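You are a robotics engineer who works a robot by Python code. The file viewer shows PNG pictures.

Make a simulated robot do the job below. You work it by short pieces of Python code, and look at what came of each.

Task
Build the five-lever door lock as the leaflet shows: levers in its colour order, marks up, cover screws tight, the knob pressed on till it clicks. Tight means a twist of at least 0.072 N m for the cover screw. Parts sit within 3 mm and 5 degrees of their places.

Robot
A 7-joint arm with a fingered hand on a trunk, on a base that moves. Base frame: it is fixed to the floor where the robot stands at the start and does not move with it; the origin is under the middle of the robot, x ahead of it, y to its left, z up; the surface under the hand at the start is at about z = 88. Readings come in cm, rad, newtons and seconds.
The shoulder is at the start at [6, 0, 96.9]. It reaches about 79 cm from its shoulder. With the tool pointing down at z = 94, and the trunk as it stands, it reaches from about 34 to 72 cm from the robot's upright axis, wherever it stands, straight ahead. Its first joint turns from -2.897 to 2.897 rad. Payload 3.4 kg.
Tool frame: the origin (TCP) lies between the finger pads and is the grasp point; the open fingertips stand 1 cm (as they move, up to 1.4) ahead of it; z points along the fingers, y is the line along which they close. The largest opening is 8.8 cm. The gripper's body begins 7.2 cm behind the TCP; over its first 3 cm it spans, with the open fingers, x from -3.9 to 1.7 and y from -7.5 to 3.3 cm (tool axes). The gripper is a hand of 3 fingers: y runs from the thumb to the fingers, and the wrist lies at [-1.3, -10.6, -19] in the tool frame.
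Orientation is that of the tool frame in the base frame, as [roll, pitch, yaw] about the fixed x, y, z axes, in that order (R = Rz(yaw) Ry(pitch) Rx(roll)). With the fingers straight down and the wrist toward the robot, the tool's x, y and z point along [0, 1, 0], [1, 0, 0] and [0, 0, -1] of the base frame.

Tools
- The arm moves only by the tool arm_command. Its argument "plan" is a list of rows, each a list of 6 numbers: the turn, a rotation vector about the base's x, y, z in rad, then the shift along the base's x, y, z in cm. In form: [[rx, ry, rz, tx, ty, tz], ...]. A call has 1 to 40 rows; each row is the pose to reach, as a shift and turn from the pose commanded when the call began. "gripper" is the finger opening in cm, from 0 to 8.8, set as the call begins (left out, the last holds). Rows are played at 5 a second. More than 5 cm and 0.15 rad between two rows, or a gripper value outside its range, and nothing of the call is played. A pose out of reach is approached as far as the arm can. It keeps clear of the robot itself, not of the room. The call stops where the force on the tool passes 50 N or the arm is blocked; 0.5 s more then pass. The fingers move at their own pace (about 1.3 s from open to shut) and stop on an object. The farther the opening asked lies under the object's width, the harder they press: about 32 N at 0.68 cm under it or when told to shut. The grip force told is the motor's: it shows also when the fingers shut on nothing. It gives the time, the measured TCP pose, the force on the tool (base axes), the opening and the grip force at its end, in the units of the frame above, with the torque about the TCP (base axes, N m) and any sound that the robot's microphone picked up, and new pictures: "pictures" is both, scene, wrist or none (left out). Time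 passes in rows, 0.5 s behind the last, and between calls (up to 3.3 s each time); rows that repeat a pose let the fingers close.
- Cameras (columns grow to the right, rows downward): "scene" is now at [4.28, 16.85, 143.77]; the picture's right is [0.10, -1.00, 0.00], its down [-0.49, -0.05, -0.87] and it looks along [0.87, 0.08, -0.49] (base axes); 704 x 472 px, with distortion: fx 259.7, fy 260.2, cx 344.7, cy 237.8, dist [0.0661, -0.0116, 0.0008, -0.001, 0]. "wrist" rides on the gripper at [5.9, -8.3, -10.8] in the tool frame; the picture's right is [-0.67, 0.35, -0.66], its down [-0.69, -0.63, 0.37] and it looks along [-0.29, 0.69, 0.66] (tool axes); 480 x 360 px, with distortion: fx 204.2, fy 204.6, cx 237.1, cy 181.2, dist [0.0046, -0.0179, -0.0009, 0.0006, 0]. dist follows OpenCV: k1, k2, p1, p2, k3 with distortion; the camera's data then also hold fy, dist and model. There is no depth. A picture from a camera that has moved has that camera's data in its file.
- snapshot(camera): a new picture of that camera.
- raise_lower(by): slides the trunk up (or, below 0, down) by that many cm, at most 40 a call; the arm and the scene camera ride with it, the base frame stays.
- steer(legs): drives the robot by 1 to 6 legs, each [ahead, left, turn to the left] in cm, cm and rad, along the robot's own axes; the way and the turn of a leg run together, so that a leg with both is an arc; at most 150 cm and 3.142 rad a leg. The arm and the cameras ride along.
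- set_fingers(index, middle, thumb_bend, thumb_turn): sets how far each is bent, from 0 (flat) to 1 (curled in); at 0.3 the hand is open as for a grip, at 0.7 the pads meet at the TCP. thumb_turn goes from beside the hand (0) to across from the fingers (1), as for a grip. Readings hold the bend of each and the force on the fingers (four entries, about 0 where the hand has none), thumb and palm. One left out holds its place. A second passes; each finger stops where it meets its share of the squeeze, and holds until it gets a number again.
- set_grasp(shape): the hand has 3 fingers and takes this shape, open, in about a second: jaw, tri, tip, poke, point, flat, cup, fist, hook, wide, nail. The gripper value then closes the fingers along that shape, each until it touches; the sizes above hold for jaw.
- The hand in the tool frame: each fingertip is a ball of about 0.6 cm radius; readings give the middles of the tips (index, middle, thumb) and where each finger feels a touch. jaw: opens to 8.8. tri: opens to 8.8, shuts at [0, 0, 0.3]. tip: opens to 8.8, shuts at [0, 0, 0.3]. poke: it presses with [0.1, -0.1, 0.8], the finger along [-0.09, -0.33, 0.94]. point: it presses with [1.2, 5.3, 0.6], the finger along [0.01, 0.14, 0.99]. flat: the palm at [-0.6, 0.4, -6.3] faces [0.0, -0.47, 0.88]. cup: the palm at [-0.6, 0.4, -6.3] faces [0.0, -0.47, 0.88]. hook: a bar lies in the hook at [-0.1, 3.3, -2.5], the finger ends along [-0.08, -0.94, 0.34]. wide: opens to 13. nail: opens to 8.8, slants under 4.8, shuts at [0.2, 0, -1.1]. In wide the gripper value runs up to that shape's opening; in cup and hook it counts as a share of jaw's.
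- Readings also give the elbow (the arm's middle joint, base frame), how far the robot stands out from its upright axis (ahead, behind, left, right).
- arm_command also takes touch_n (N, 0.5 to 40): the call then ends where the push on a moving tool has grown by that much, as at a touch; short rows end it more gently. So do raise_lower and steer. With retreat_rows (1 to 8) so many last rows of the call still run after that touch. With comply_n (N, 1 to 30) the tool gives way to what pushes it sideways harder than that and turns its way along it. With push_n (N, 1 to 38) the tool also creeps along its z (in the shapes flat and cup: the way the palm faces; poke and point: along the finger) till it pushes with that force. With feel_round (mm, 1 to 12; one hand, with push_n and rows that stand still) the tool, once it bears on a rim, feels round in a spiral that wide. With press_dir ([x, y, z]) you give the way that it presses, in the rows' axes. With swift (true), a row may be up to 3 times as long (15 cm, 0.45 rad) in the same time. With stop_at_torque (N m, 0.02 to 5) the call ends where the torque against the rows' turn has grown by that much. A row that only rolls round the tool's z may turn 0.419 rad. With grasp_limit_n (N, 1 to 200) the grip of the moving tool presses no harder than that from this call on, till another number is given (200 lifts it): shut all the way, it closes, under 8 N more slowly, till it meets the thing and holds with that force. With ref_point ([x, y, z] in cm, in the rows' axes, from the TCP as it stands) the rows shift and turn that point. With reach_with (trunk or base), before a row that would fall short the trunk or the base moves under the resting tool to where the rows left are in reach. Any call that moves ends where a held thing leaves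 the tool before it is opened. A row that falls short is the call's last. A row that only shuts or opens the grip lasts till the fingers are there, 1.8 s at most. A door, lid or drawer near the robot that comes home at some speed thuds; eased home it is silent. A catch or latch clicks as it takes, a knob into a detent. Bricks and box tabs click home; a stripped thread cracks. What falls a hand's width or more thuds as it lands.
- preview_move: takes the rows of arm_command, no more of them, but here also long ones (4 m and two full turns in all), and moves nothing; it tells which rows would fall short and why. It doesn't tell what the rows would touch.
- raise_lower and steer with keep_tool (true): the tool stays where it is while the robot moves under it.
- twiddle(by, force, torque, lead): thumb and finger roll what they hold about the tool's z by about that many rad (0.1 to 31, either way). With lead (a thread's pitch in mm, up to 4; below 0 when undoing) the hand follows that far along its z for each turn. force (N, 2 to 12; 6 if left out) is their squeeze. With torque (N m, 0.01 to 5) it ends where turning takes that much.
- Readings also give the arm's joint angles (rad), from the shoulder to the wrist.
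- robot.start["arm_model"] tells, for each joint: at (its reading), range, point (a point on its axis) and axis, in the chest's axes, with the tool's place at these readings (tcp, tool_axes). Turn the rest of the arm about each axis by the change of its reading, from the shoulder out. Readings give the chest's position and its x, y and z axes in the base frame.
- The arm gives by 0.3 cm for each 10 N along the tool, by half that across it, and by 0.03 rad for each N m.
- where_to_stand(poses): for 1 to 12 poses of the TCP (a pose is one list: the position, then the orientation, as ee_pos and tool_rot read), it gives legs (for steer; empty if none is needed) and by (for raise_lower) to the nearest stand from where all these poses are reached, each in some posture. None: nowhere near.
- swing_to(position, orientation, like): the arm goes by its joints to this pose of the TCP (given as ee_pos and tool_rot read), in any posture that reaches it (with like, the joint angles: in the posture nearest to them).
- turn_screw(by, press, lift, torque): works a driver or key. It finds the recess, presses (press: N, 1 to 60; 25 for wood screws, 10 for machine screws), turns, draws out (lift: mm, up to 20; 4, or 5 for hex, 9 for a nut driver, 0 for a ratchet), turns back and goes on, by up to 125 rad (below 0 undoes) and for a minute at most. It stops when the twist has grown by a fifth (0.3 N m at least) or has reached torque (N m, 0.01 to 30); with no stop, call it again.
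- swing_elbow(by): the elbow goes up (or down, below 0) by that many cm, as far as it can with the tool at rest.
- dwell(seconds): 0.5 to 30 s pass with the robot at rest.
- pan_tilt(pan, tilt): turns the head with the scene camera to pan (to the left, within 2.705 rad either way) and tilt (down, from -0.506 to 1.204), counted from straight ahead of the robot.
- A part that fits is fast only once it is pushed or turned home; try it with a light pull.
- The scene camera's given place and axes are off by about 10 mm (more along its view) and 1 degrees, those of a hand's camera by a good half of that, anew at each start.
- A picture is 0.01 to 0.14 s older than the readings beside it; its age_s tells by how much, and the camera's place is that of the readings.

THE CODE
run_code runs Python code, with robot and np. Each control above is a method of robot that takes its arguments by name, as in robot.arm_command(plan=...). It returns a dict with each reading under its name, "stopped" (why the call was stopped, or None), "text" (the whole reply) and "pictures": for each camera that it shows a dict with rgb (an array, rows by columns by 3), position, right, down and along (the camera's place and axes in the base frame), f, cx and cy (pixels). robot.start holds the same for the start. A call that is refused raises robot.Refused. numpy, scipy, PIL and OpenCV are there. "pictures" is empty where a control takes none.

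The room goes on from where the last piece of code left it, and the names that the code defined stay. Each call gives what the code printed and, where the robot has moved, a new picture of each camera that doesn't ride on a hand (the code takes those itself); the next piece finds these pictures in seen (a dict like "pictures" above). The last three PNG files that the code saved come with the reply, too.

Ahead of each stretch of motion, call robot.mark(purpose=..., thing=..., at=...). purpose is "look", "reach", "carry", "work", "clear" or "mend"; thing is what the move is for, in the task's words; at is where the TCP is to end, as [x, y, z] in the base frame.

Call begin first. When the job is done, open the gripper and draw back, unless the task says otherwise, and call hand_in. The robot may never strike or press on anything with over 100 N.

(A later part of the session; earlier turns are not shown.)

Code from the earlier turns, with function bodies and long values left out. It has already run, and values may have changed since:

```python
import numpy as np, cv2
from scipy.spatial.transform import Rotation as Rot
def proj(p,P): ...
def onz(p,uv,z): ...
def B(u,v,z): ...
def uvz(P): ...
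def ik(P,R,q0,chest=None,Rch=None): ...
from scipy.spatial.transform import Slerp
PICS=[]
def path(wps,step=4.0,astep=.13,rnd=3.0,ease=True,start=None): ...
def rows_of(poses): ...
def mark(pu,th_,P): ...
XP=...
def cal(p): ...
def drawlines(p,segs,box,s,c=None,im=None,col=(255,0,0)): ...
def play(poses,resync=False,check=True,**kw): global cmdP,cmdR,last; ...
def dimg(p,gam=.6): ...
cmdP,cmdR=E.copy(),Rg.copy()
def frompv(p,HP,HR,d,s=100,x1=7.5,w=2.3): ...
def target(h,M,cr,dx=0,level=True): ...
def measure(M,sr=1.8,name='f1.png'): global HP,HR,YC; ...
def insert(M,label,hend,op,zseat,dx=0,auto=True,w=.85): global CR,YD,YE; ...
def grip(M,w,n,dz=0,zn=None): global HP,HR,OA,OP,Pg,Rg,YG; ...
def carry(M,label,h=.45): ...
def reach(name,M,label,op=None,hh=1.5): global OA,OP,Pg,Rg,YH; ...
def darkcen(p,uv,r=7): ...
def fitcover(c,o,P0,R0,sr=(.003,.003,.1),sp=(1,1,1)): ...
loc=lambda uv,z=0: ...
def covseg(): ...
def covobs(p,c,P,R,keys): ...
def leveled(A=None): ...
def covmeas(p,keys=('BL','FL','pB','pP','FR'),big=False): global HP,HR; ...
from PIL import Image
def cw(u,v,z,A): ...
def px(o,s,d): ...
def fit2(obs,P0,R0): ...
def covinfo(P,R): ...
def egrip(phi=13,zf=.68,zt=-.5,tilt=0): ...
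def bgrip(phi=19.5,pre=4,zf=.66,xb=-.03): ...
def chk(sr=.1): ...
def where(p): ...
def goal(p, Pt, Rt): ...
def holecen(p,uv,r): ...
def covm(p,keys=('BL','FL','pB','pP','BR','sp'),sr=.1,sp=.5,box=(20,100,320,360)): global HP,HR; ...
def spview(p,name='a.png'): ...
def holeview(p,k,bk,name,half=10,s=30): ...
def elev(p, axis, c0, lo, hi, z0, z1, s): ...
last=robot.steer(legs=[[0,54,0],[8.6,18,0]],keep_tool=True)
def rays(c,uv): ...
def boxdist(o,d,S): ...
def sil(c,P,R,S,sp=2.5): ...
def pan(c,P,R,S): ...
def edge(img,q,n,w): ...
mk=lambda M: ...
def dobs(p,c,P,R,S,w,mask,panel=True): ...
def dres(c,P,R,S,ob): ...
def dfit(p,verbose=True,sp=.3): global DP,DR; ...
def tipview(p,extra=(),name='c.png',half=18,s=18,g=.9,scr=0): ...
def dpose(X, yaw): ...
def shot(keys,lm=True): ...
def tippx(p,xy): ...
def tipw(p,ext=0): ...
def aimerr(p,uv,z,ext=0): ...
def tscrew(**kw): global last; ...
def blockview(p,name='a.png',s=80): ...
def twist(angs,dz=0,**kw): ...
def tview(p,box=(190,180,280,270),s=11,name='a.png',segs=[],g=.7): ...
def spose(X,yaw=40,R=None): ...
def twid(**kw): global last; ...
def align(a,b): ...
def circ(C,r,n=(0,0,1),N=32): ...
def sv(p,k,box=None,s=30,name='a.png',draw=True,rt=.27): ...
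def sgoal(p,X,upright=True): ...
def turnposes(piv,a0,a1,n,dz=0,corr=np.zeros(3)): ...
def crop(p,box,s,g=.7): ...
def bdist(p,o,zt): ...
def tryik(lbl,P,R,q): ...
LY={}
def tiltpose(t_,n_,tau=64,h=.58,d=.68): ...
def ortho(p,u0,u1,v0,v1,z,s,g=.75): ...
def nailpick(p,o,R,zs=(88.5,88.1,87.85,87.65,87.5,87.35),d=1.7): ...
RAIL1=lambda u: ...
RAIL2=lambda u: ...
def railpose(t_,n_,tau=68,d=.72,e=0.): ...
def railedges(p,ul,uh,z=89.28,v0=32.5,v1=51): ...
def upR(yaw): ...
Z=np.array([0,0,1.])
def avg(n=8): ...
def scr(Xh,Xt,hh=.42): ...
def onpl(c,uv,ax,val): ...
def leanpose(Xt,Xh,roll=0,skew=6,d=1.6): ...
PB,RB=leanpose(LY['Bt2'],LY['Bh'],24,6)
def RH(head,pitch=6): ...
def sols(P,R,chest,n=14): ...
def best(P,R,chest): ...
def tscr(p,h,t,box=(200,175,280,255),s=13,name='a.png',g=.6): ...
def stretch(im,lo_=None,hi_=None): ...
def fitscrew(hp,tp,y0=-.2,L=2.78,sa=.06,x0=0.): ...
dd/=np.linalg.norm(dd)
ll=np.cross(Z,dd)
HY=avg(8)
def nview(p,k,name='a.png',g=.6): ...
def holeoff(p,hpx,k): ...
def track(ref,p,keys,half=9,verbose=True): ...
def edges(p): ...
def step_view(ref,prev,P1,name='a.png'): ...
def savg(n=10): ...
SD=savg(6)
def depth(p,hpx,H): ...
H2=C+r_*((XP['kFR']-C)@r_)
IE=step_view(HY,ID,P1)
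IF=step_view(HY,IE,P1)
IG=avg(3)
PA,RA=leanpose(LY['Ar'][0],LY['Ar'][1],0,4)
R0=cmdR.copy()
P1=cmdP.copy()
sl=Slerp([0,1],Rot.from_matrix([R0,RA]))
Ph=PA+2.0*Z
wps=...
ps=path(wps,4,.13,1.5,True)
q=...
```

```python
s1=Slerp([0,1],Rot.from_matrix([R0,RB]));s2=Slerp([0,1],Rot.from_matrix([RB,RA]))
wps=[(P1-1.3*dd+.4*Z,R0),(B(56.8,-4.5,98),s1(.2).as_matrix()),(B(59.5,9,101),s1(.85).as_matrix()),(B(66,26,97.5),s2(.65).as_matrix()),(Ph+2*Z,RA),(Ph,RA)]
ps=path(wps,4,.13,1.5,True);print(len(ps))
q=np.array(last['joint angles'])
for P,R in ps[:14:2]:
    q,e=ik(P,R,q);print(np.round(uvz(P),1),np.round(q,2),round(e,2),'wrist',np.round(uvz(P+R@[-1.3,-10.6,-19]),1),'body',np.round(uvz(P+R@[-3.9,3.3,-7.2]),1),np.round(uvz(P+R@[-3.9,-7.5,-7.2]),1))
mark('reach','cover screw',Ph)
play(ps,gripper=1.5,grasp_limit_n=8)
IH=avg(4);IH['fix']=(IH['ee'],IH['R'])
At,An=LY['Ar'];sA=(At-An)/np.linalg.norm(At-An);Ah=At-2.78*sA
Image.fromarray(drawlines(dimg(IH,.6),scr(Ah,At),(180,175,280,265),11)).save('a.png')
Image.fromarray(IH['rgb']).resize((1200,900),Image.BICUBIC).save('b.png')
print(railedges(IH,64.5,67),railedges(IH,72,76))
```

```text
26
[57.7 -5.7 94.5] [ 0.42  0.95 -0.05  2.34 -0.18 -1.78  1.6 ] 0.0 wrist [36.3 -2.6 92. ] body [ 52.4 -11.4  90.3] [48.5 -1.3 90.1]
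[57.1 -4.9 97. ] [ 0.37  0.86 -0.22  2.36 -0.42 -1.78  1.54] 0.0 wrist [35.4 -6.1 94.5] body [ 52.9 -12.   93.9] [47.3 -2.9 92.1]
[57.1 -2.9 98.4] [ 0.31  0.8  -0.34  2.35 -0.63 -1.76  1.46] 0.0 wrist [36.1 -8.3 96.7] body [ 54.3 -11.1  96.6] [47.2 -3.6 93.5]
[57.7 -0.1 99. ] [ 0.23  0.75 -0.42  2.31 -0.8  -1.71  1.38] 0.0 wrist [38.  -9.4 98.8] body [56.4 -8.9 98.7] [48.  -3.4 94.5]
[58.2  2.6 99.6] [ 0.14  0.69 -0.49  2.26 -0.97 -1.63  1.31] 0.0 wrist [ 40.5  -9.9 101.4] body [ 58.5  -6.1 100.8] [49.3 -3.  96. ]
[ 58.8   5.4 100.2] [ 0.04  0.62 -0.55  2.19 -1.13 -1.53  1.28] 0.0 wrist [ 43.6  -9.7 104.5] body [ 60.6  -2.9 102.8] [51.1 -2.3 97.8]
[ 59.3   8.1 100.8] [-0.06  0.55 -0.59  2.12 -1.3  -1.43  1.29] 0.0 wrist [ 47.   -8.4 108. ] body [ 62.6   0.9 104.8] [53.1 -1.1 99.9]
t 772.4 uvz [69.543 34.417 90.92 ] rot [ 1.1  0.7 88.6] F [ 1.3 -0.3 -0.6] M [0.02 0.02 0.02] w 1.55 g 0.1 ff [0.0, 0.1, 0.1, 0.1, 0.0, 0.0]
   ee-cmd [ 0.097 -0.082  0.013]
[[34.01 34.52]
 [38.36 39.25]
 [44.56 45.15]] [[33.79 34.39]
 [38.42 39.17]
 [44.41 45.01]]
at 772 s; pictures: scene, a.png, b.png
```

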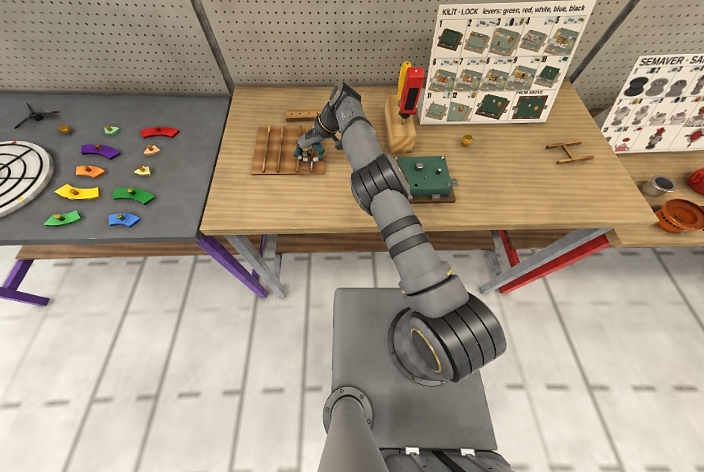

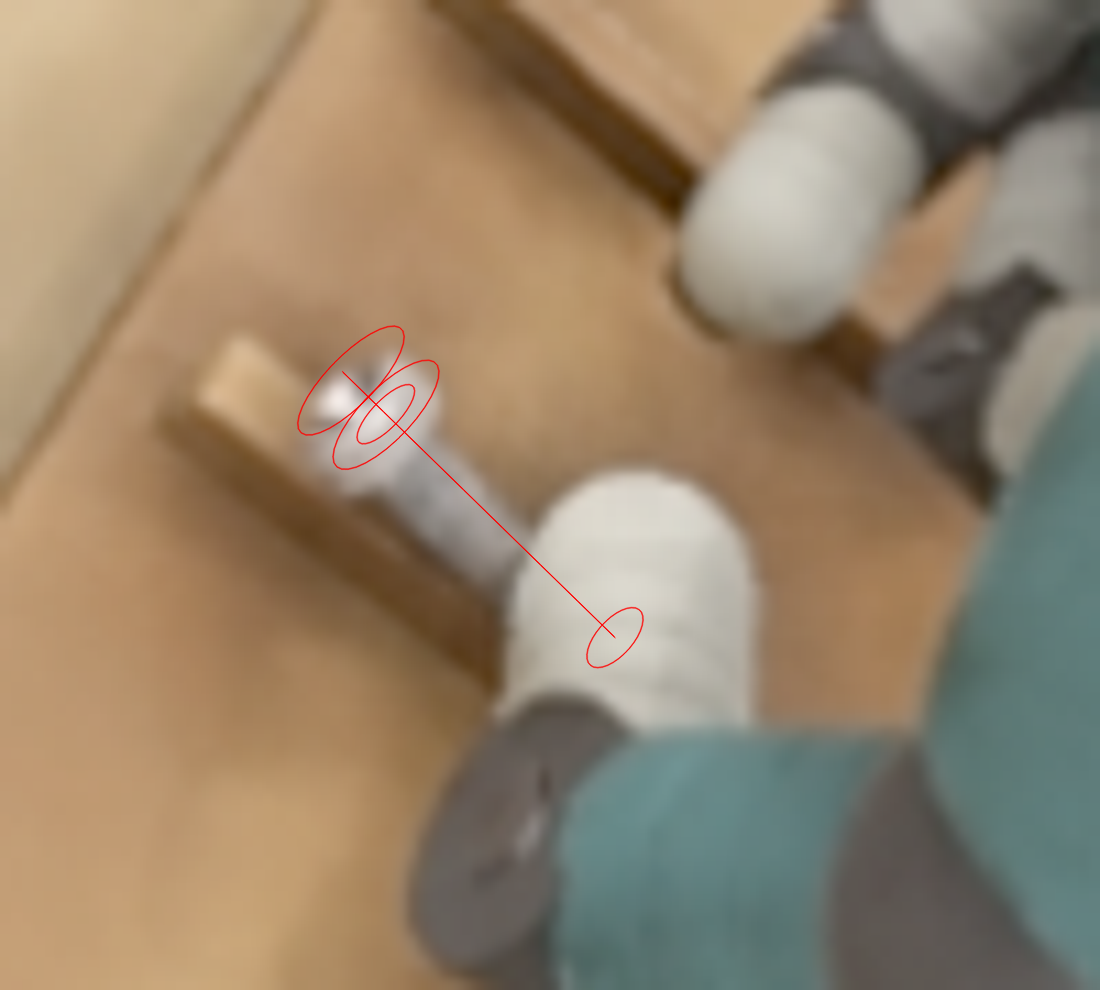

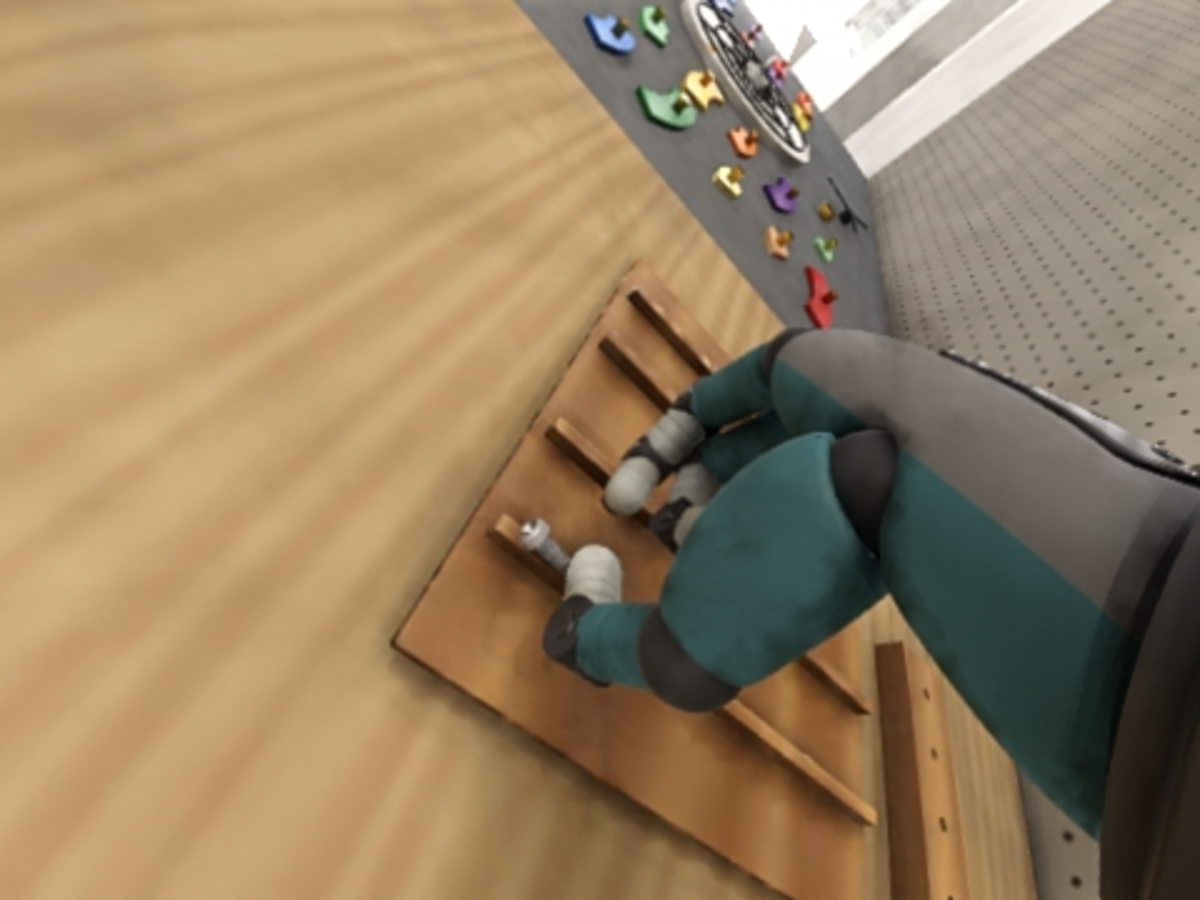

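```python
def rprof(p,ul,uh,z=89.28,v0=32.5,v1=52):
    c=cal(p);vs=np.arange(v0,v1,.01);g=p['rgb'].astype(np.float32).mean(2);prof=[]
    for u in np.arange(ul,uh,.05):
        Q=np.array([B(u,v+(u-67.4)*.02,z) for v in vs]);uv=proj(c,Q).astype(np.float32)
        prof.append(cv2.remap(g,uv[None,:,0],uv[None,:,1],cv2.INTER_CUBIC)[0])
    return vs,np.mean(prof,0)
im=ortho(IH,66,72,33,52,89.28,70);Image.fromarray(im).save('a.png')
old=[p for p in PICS[259:272] if p['cam']=='wrist' and 'fix' in p and uvz(p['ee'])[1]>30]
print([(p['id'],np.round(uvz(p['fix'][0]),2).tolist(),np.round(uvz(p['fix'][0]-p['ee']),2).tolist()) for p in old])
Image.fromarray(np.vstack([ortho(p,66,70,33,52,89.28,70) for p in old[:4]])).save('b.png')
print(railedges(IH,67.6,68.0),railedges(IH,68,69.5),railedges(IH,79,85))
for p in old: print(p['id'],railedges(p,72,76).round(2).tolist())
```

```text
[(261, [68.84, 34.1, 89.88], [-0.04, -0.01, 0.02]), (262, [68.77, 33.98, 88.89], [0.03, 0.0, 0.0]), (263, [68.85, 34.11, 91.54], [-0.04, -0.03, -0.05]), (265, [68.82, 38.54, 89.03], [-0.03, 0.01, 0.02]), (266, [68.79, 38.67, 92.0], [0.01, -0.0, 0.05]), (267, [68.77, 38.76, 90.61], [-0.07, -0.02, 0.03]), (268, [68.74, 38.87, 89.83], [-0.03, -0.03, -0.06]), (269, [68.66, 38.92, 90.76], [0.01, -0.07, 0.05])]
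[[33.84 34.42]
 [38.36 38.98]
 [44.41 45.25]] [[34.07 34.7 ]
 [38.37 38.99]
 [44.42 45.03]] [[33.82 34.4 ]
 [38.33 38.92]
 [44.7  45.13]]
261 [[33.96, 34.51], [38.48, 39.25], [nan, nan]]
262 [[34.06, 34.6], [38.53, 39.27], [nan, nan]]
263 [[34.03, 34.57], [38.48, 39.21], [nan, nan]]
265 [[33.97, 34.56], [38.53, 39.07], [44.58, 45.24]]
266 [[33.88, 34.45], [38.42, 38.95], [44.45, 45.11]]
267 [[34.05, 34.65], [38.6, 39.16], [44.6, 45.28]]
268 [[34.18, 34.63], [38.61, 39.18], [44.63, 45.32]]
269 [[34.16, 34.76], [38.65, 39.22], [44.66, 45.2]]
at 772 s; pictures: a.png, b.png
```

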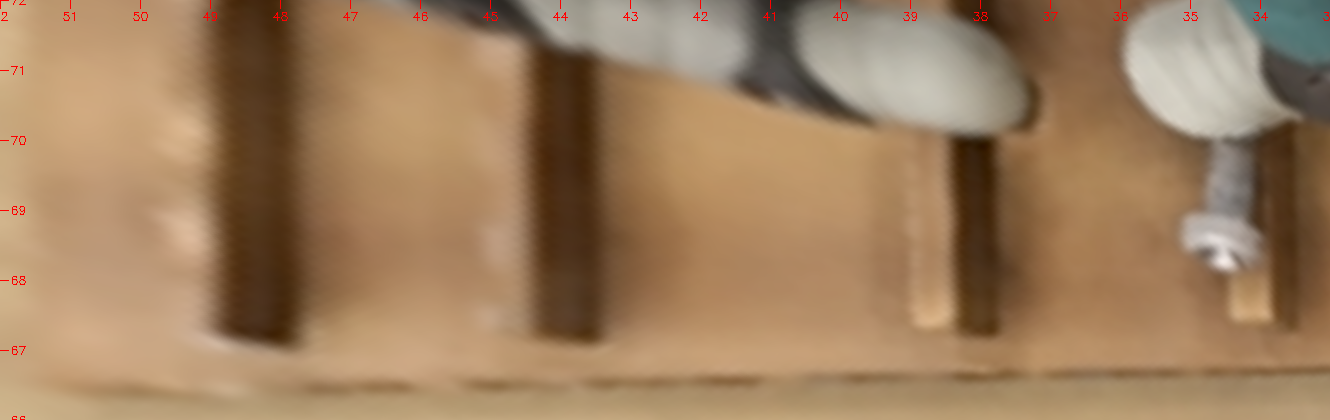

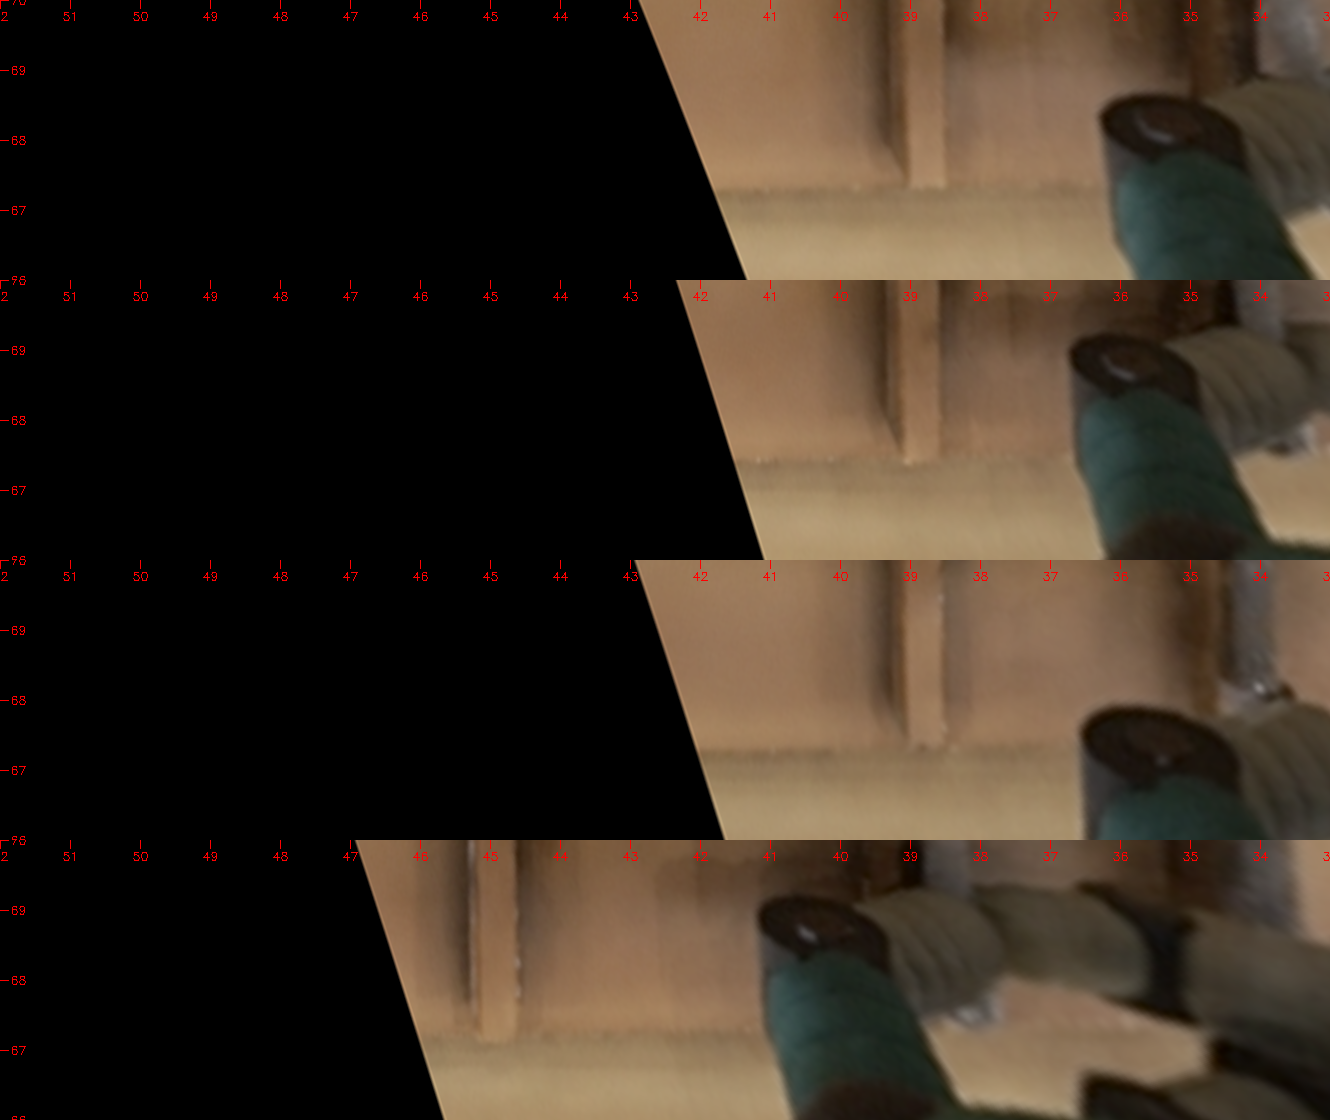

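```python
c=cal(IH);o=px((180,175),11,{'h':(356,392),'s':(495,550)})
Ah=onz(c,o['h'],89.77);As=onz(c,o['s'],89.63);print(uvz(Ah),uvz(As))
sA=As-Ah;sA[2]=0;sA/=np.linalg.norm(sA);print(np.degrees(np.arctan2(*uvz(sA)[1::-1])))
At=Ah+sA*2.77;At[2]=89.53
Image.fromarray(drawlines(dimg(IH,.6),scr(Ah,At),(195,195,245,240),22)).save('b.png')
NP=np.array([.22,-.17,-.82])
PA,RA2=leanpose(At,Ah,0,4,1.68)
print(uvz(PA),np.degrees(Rot.from_matrix(RA2@RA.T).as_rotvec()))
P,R=IH['fix'];Pg=cmdP+(PA-P);print(uvz(Pg-cmdP))
XP['r1']=onz(c,px((180,175),11,{'a':(220,370)})['a'],89.28)
for k,(x,y) in {'r2':(557,424),'r3':(603,343),'r4':(632,297),'tFR':(392,644),'r1b':(873,818),'r2b':(866,708),'b1':(927,693),'b2':(934,753),'b3':(942,824),'b0':(877,645)}.items():
    XP[k]=onz(c,np.array([x,y])/2.5-.3,{'tFR':88.28}.get(k,89.35))
XP['Ah']=Ah
TR=['r1','r2','r3','r4','tFR','r1b','r2b','b1','b2','b3','b0','Ah']
ps=[(Pg+Z*d,RA2) for d in (1.6,1.1,.7,.4,.2,.08,0)]
mark('reach','cover screw',Pg)
play(ps,touch_n=2.0)
II=avg(4);II['fix']=(PA,RA2);track(IH,II,TR,half=7)
P,R=II['fix'];print('screw in tool',R.T@(Ah-P),R.T@(At-P),II['tips'][[0,2]])
Image.fromarray(drawlines(dimg(II,.6),scr(Ah,At),(200,175,280,255),13)).save('a.png')
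```

```text
[68.168 34.311 89.77 ] [69.624 34.156 89.63 ]
-6.072952305633544
[69.482 34.342 88.851] [ 0.017 -0.153 -4.854]
[-0.061 -0.075 -2.069]
t 774.4 uvz [69.348 34.289 88.74 ] rot [ 1.2  0.9 83.9] F [ 0.7  0.2 -0.2] M [0.04 0.01 0.  ] w 1.55 g 0.1 ff [0.1, 0.0, 0.1, 0.0, 0.1, 0.0]
   ee-cmd [-0.037 -0.135 -0.099]
track n 9 rms 0.51 moved from ref [-0.098 -0.088 -2.   ] rot [ 0.15 -0.15 -4.78]
screw in tool [ 1.282 -0.15  -0.829] [-1.492 -0.147 -0.637] [[ 0.27  1.29 -1.09]
 [ 0.18 -1.43 -1.14]]
at 774 s; pictures: scene, b.png, a.png
```

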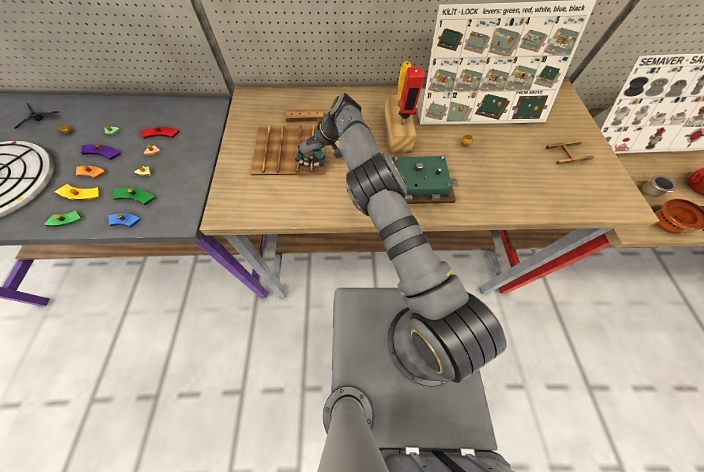

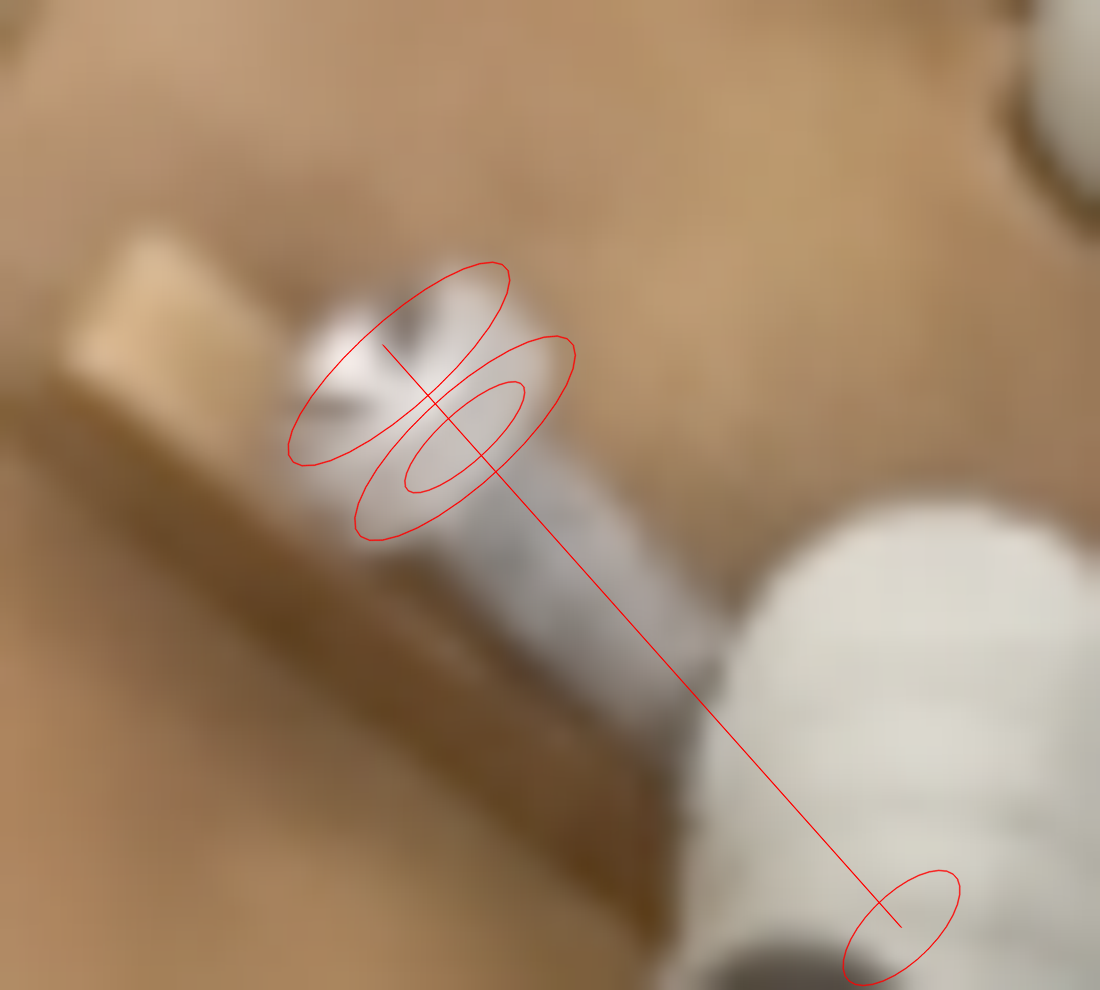

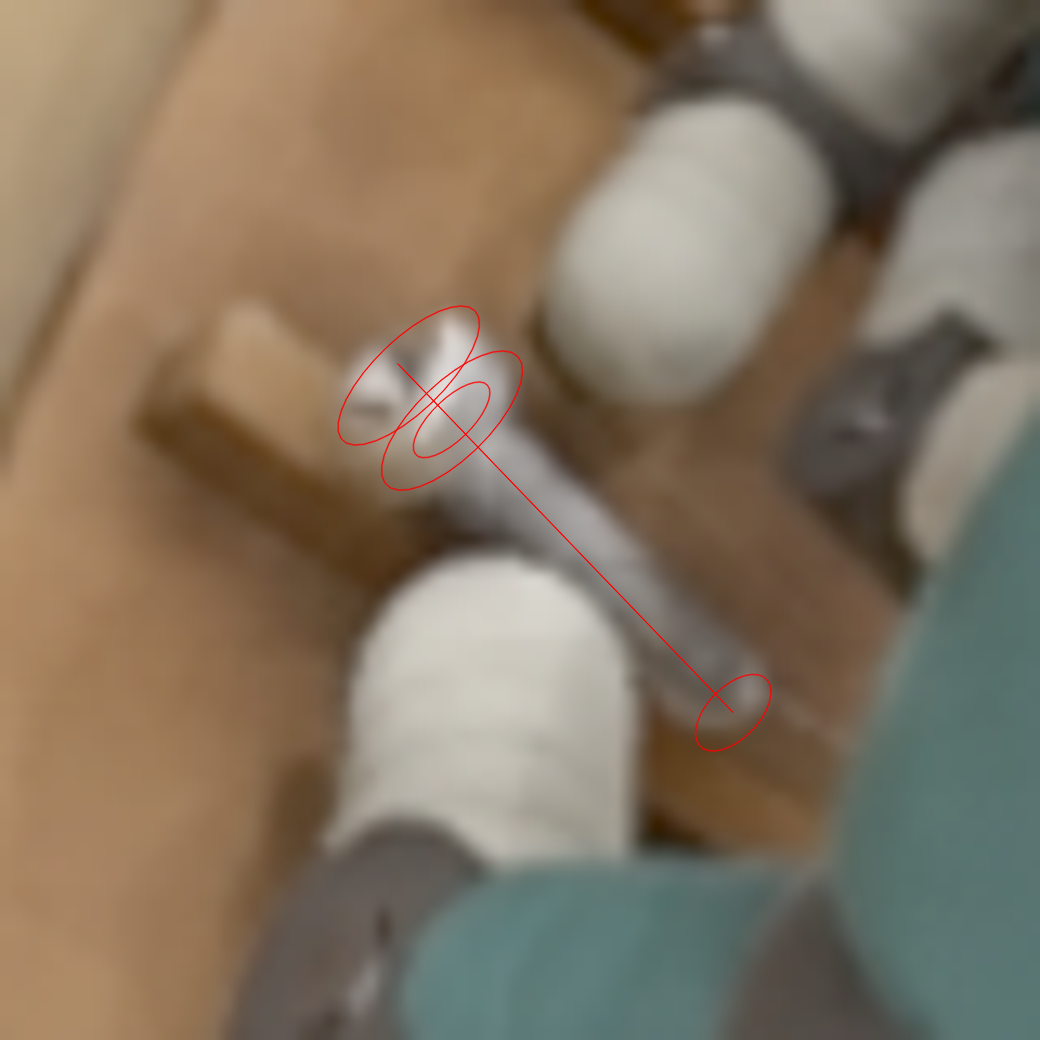

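```python
P1=cmdP.copy()
play([(P1-.13*Z,cmdR)]*2,touch_n=2.0)
play([(cmdP,cmdR)]*6,gripper=0.0,grasp_limit_n=4.5)
IJ=avg(3);IJ['fix']=(II['fix'][0]-.13*Z,II['fix'][1]);track(II,IJ,TR[:-1],half=7)
P,R=IJ['fix'];print('screw in tool',R.T@(Ah-P),R.T@(At-P),IJ['tips'][[0,2]])
Image.fromarray(drawlines(dimg(IJ,.6),scr(Ah,At),(200,175,280,255),13)).save('a.png')
if last.get('touch') and last['touch'][0] and last['touch'][2]:
    P1=cmdP.copy();ps=[(P1+d*Z,cmdR) for d in (.25,.7,1.4,2.2)]
    mark('carry','cover screw',ps[-1][0]);play(ps)
    IK=avg(4);IK['fix']=(P+2.2*Z,R);tscr(IK,R.T@(Ah-P),R.T@(At-P),name='b.png');print(IK['tips'][[0,2]])
```

```text
t 775.0 uvz [69.354 34.379 88.82 ] rot [ 1.2  0.9 83.9] F [ 0.4 -0.7 -1. ] M [ 0.02  0.03 -0.01] w 1.55 g 0.1 ff [0.0, 0.0, 0.1, 0.0, 0.1, 0.1]
   ee-cmd [-0.031 -0.044  0.111]
t 776.9 uvz [69.315 34.508 88.67 ] rot [ 1.2  0.9 83.9] F [1.4 1.9 0.1] M [-0.01 -0.02  0.02] w 0.09 g 4.8 ff [4.9, 0.0, 0.1, 0.1, 3.7, 0.0]
   > mean force: [0.25, 0.74, 0.09]
   > touch: [[0.07, 0.09, -0.58], -, [0.21, -0.55, -0.58]]
   ee-cmd [-0.069  0.084 -0.039]
track n 11 rms 0.61 moved from ref [-0.063  0.053 -0.081] rot [-0.1   0.06  0.08]
screw in tool [ 1.215 -0.196 -0.91 ] [-1.558 -0.196 -0.721] [[ 0.4   0.51 -1.02]
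 [ 0.14 -0.89 -1.09]]
t 778.2 uvz [69.283 34.381 90.96 ] rot [ 1.2  0.9 83.9] F [-0.7  0.1  0.4] M [-0.04  0.01  0.  ] w 0.0 g 2.6 ff [1.9, 0.0, 0.0, 0.0, 1.9, 0.0]
   > touch: [[0.13, 0.07, -0.68], -, [0.21, -0.41, -0.66]]
   ee-cmd [-0.101 -0.042  0.051]
[[ 0.35  0.32 -1.02]
 [ 0.25 -0.82 -1.2 ]]
at 778 s; pictures: scene, a.png, b.png
```

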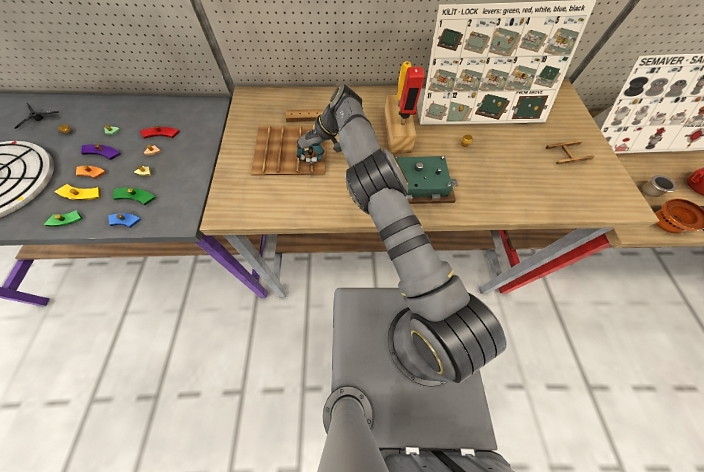

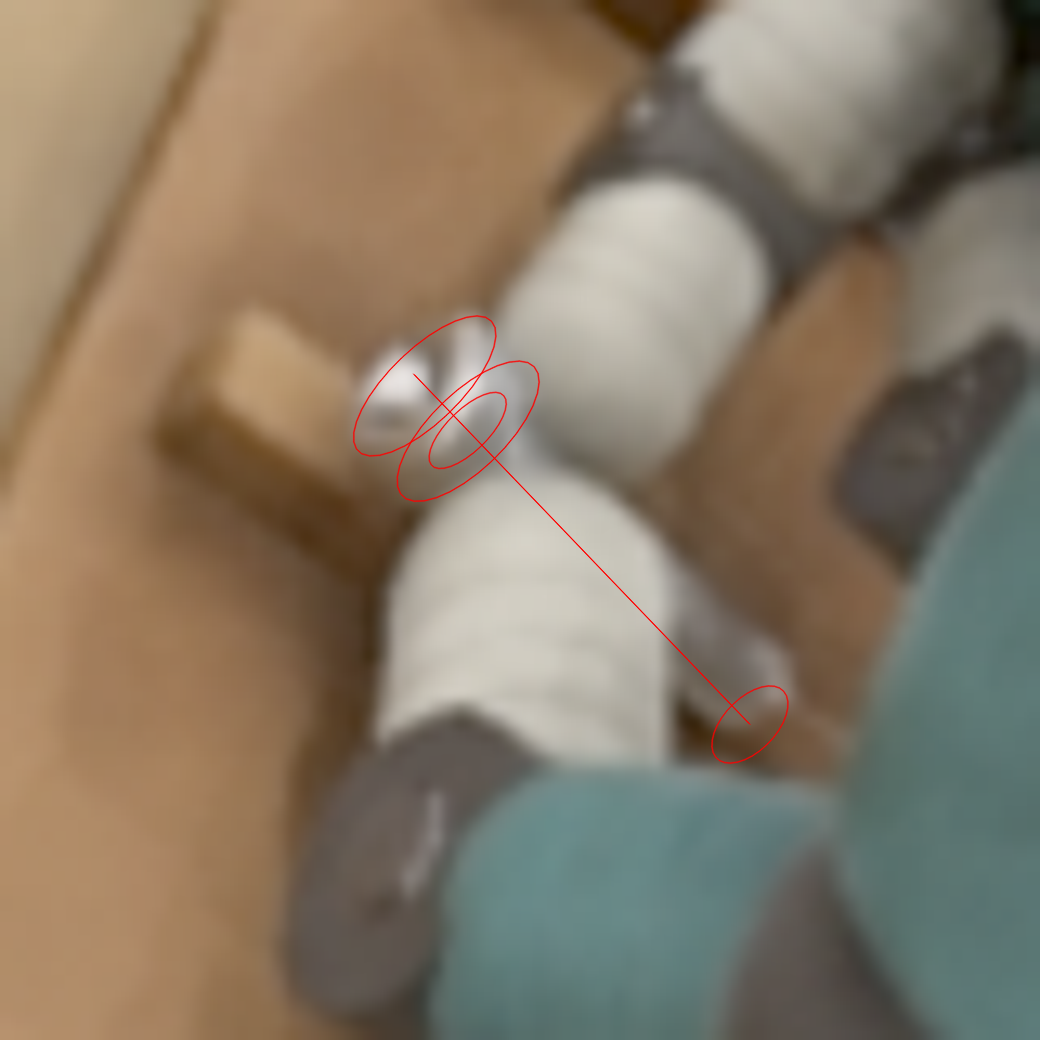

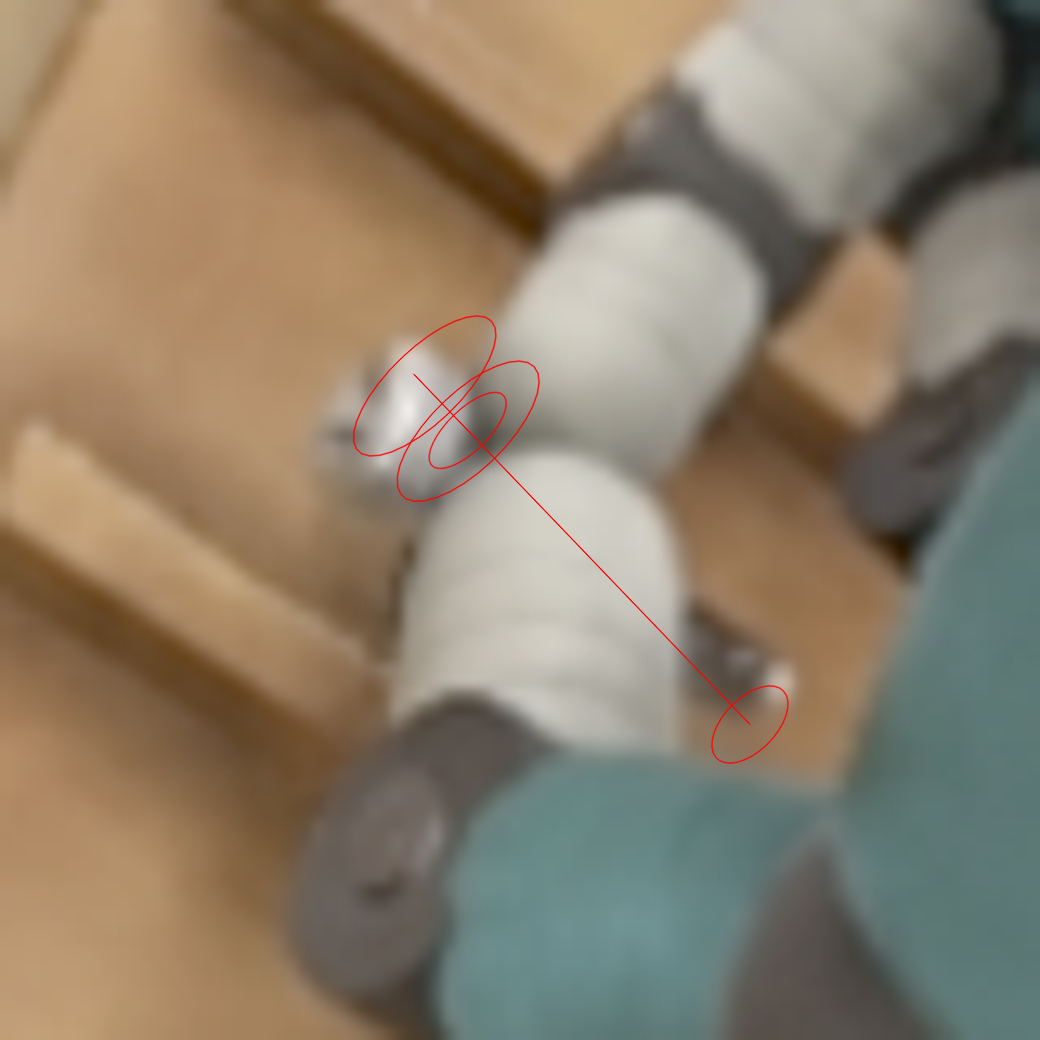

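```python
o=px((200,175),13,{'h':(355,400),'t':(757,703)})
sh_,st_=fitscrew(o['h'],o['t'],y0=-.22,x0=.2,sa=.06)
SE=savg(3);cs=cal(SE);P,R=IK['fix']
def box3(P,R,x0,x1,y0,y1,z):
    c_=[P+R@np.array(v) for v in [(x0,y0,z),(x1,y0,z),(x1,y1,z),(x0,y1,z)]];return list(zip(c_,c_[1:]+c_[:1]))
axis7=R@np.array([0,.6,.8]);W=P+R@np.array([-1.3,-10.6,-19])
S=box3(P,R,-3.9,1.7,-7.5,3.3,-10.2)+circ(W,4,axis7)+circ(W+7*axis7,3.5,axis7)
Image.fromarray(drawlines(dimg(SE,.8),S,(285,80,385,175),11,c=cs)).save('a.png')
sc_=[p for p in PICS if p['cam']=='scene' and 'ee' in p]
print([(p['id'],np.round(uvz(p['ee']),0).tolist(),np.round(uvz(p['R'][:,1]),1).tolist()) for p in sc_ if p['id']<330])
Image.fromarray(crop(SD,(415,160,505,275),9,.7)).save('b.png')
```

```text
h [ 1.26 -0.26 -0.53] t [-1.49 -0.15 -0.82] L 2.77 tilt z 6.1 y -2.4 [-0.1 -0.1  0.1  0.2 -0.2  0.1 -0.7]
[(5, [71.0, 17.0, 101.0], [0.6, 0.8, -0.0]), (7, [87.0, 26.0, 98.0], [0.3, 1.0, -0.0]), (9, [95.0, 24.0, 91.0], [0.3, 1.0, -0.0]), (11, [95.0, 24.0, 89.0], [0.3, 1.0, 0.0]), (13, [66.0, 7.0, 98.0], [1.0, 0.1, 0.0]), (16, [66.0, 5.0, 93.0], [1.0, 0.1, 0.0]), (29, [66.0, -2.0, 91.0], [1.0, 0.0, 0.2]), (44, [66.0, -2.0, 92.0], [1.0, 0.0, 0.2]), (55, [67.0, 12.0, 91.0], [1.0, 0.0, 0.1]), (70, [58.0, -37.0, 99.0], [0.0, 1.0, 0.1]), (140, [58.0, -42.0, 98.0], [0.0, 1.0, 0.0]), (147, [73.0, -48.0, 93.0], [0.2, 1.0, -0.0]), (149, [72.0, -47.0, 97.0], [0.2, 1.0, 0.0]), (151, [72.0, -47.0, 97.0], [0.2, 1.0, 0.0]), (153, [72.0, -48.0, 97.0], [0.2, 1.0, 0.0]), (156, [74.0, -59.0, 92.0], [0.3, 0.9, 0.3]), (161, [74.0, -58.0, 90.0], [0.3, 0.9, 0.2]), (172, [65.0, 2.0, 94.0], [0.9, 0.4, -0.1]), (175, [68.0, -0.0, 104.0], [0.9, 0.3, 0.0]), (179, [81.0, 5.0, 106.0], [1.0, 0.0, -0.0]), (182, [81.0, 5.0, 114.0], [1.0, 0.0, -0.0]), (184, [94.0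, 33.0, 110.0], [0.9, 0.3, -0.0]), (187, [94.0, 33.0, 112.0], [0.9, 0.3, -0.0]), (190, [93.0, 33.0, 108.0], [0.9, 0.3, -0.0]), (192, [93.0, 33.0, 109.0], [0.9, 0.3, -0.0]), (195, [93.0, 33.0, 108.0], [0.9, -0.5, -0.0]), (202, [94.0, 33.0, 112.0], [1.0, 0.3, -0.0]), (204, [81.0, 6.0, 114.0], [1.0, -0.0, -0.0]), (213, [93.0, 33.0, 93.0], [0.8, 0.6, -0.0]), (215, [68.0, 9.0, 96.0], [0.8, 0.6, -0.0]), (219, [68.0, 9.0, 95.0], [0.8, 0.6, -0.0]), (225, [93.0, 36.0, 93.0], [0.8, 0.6, -0.0]), (231, [68.0, 9.0, 95.0], [0.8, 0.6, 0.1]), (240, [92.0, 39.0, 93.0], [0.8, 0.6, -0.0]), (248, [68.0, -5.0, 97.0], [0.8, 0.6, 0.1]), (256, [88.0, 25.0, 88.0], [1.0, -0.1, -0.0]), (270, [69.0, 39.0, 91.0], [0.0, -1.0, 0.0]), (301, [65.0, -12.0, 95.0], [0.9, 0.5, 0.0])]
at 778 s; pictures: a.png, b.png
```

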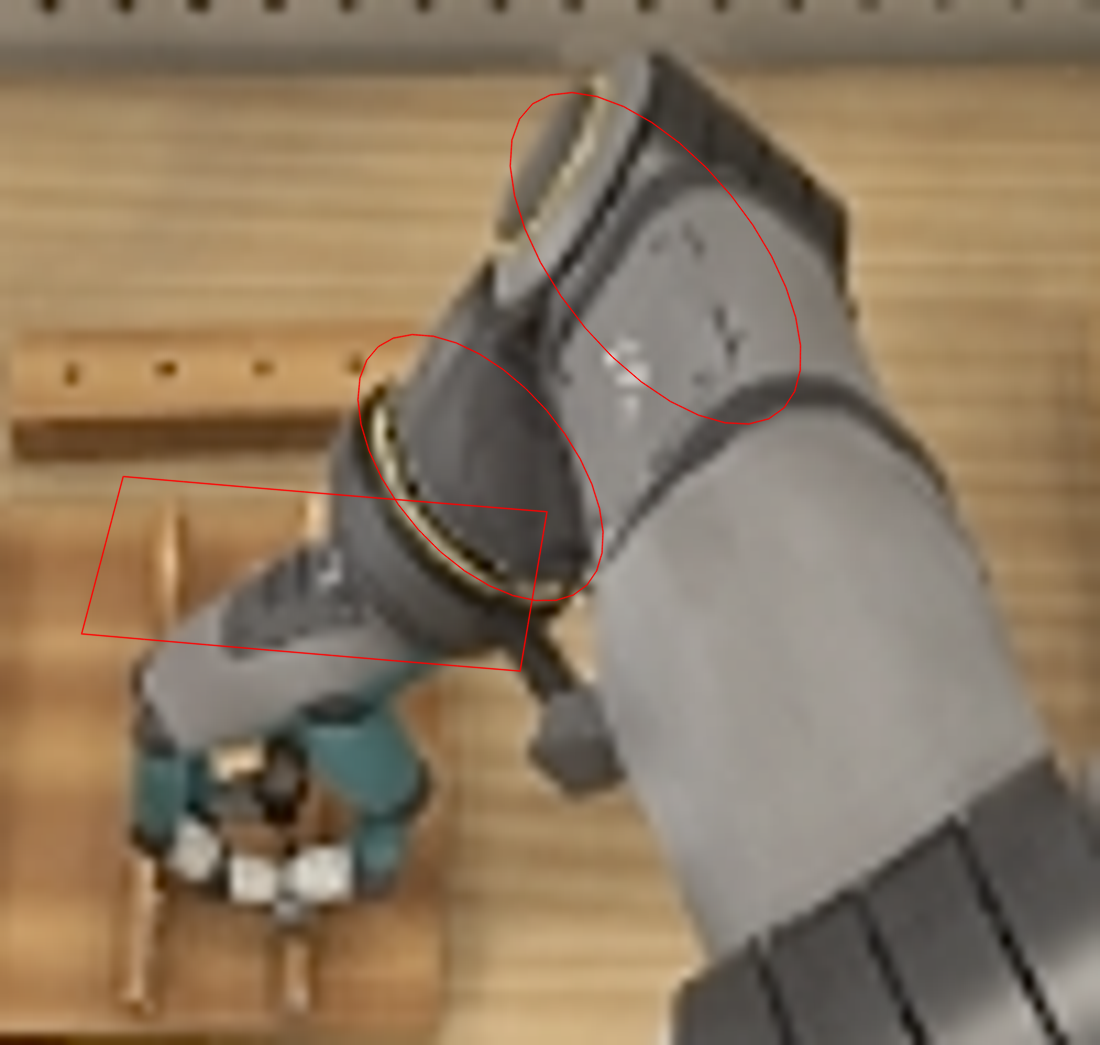

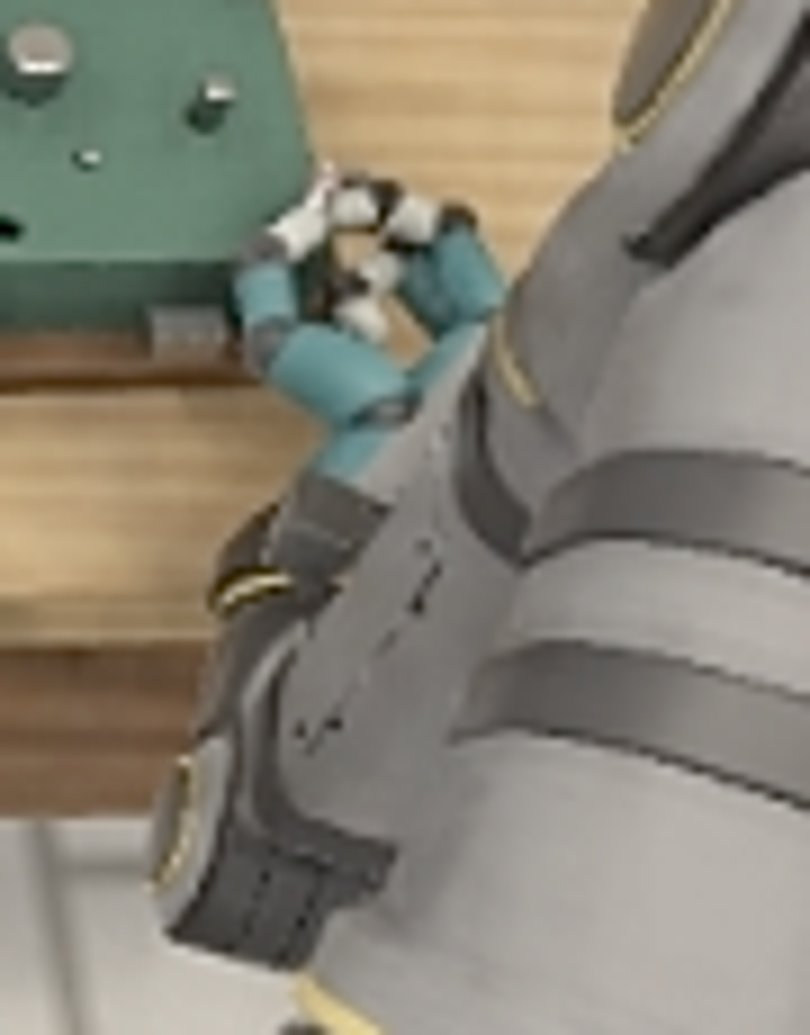

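```python
R1=RH(0,1.0);Phov=XP['kFL']+.9*Z-R1@st_
R0=cmdR.copy();s2=Slerp([0,1],Rot.from_matrix([RB,R0]));s1=Slerp([0,1],Rot.from_matrix([R1,RB]))
wps=[(cmdP+2.5*Z,R0),(B(65.5,27,97.5),s2(.6).as_matrix()),(B(60,16,100),s1(.8).as_matrix()),(B(58,9.5,99),s1(.2).as_matrix()),(Phov+1.3*Z,R1),(Phov,R1)]
ps=path(wps,3,.1,1.5,True);print(len(ps),robot.preview_move(plan=rows_of(ps))['text'])
q=np.array(last['joint angles']);cuff=np.array([-1.3,-10.6,-19])+9*np.array([0,.6,.8])
for P,R in ps[::3]+[ps[-1]]:
    q,e=ik(P,R,q);print(np.round(uvz(P),1),np.round(q,2),round(e,2),'wrist',np.round(uvz(P+R@[-1.3,-10.6,-19]),1),'cuff',np.round(uvz(P+R@cuff),1),'body',np.round(uvz(P+R@[-3.9,3.3,-7.2]),1))
```

```text
35 every row is in reach
fingertips at the last pose, as now bent (base frame): [[55.6, 17.9, 95.9], [51.9, 18.0, 94.8], [55.2, 19.1, 95.7]]
[69.4 34.4 92.5] [-0.53  1.17 -0.55  0.82 -1.93 -1.21  1.55] 0.0 wrist [ 69.9  23.7 111.5] cuff [ 70.3  29.1 104.3] body [73.7 37.3 99.6]
[66.8 29.5 96.1] [-0.53  0.88 -0.55  1.31 -1.8  -1.15  1.43] 0.0 wrist [ 65.8  16.2 113.3] cuff [ 67.1  22.4 106.9] body [ 72.   30.4 103.2]
[64.7 25.3 97.9] [-0.47  0.7  -0.55  1.64 -1.62 -1.13  1.33] 0.0 wrist [ 61.    9.7 112.7] cuff [ 63.5  16.5 107.4] body [ 70.   23.7 104.7]
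[63.1 22.1 98.6] [-0.41  0.6  -0.55  1.9  -1.4  -1.14  1.24] 0.0 wrist [ 56.1   5.4 110.7] cuff [ 60.   12.3 106.5] body [ 67.9  18.2 104.8]
[61.5 18.9 99.3] [-0.35  0.52 -0.55  2.11 -1.19 -1.19  1.18] 0.0 wrist [ 50.9   2.3 108.6] cuff [ 56.3   8.8 105.5] body [ 65.3  13.  104.6]
[ 60.   15.9 100. ] [-0.3   0.48 -0.55  2.3  -0.98 -1.27  1.16] 0.0 wrist [ 45.9   0.6 106.6] cuff [ 52.6   6.2 104.5] body [ 62.4   8.4 103.9]
[59.5 14.4 99.8] [-0.27  0.52 -0.48  2.43 -0.66 -1.4   1.11] 0.0 wrist [ 42.    2.  103.4] cuff [ 49.9   6.1 102.4] body [ 60.    6.  102.4]
[59.1 12.9 99.5] [-0.24  0.58 -0.35  2.52 -0.32 -1.54  1.13] 0.0 wrist [ 39.    4.4 100.8] cuff [ 47.7   6.7 100.5] body [ 57.4   4.3 100.7]
[58.6 11.5 99.3] [-0.07  0.63 -0.05  2.56 -0.   -1.65  1.12] 0.05 wrist [37.1  7.8 98.7] cuff [46.1  8.  99.1] body [55.   3.4 99. ]
[58.2 10.  99.1] [-0.04  0.69  0.13  2.54  0.35 -1.74  1.21] 0.0 wrist [36.5 11.5 97.5] cuff [45.2  9.6 98. ] body [52.9  3.1 97.3]
[58.4  9.  98. ] [-0.02  0.79  0.3   2.44  0.68 -1.78  1.31] 0.0 wrist [37.7 15.7 96.4] cuff [45.8 11.8 96.7] body [51.8  3.9 95. ]
[58.9  8.4 96.2] [-0.    0.89  0.4   2.3   0.88 -1.8   1.37] 0.0 wrist [39.9 19.  95.2] cuff [47.1 13.6 95.1] body [51.6  5.1 92.4]
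[58.9  8.4 95.4] [-0.01  0.92  0.39  2.29  0.88 -1.81  1.38] 0.0 wrist [39.9 19.  94.5] cuff [47.1 13.6 94.3] body [51.6  5.1 91.7]
at 778 s; pictures: scene
```

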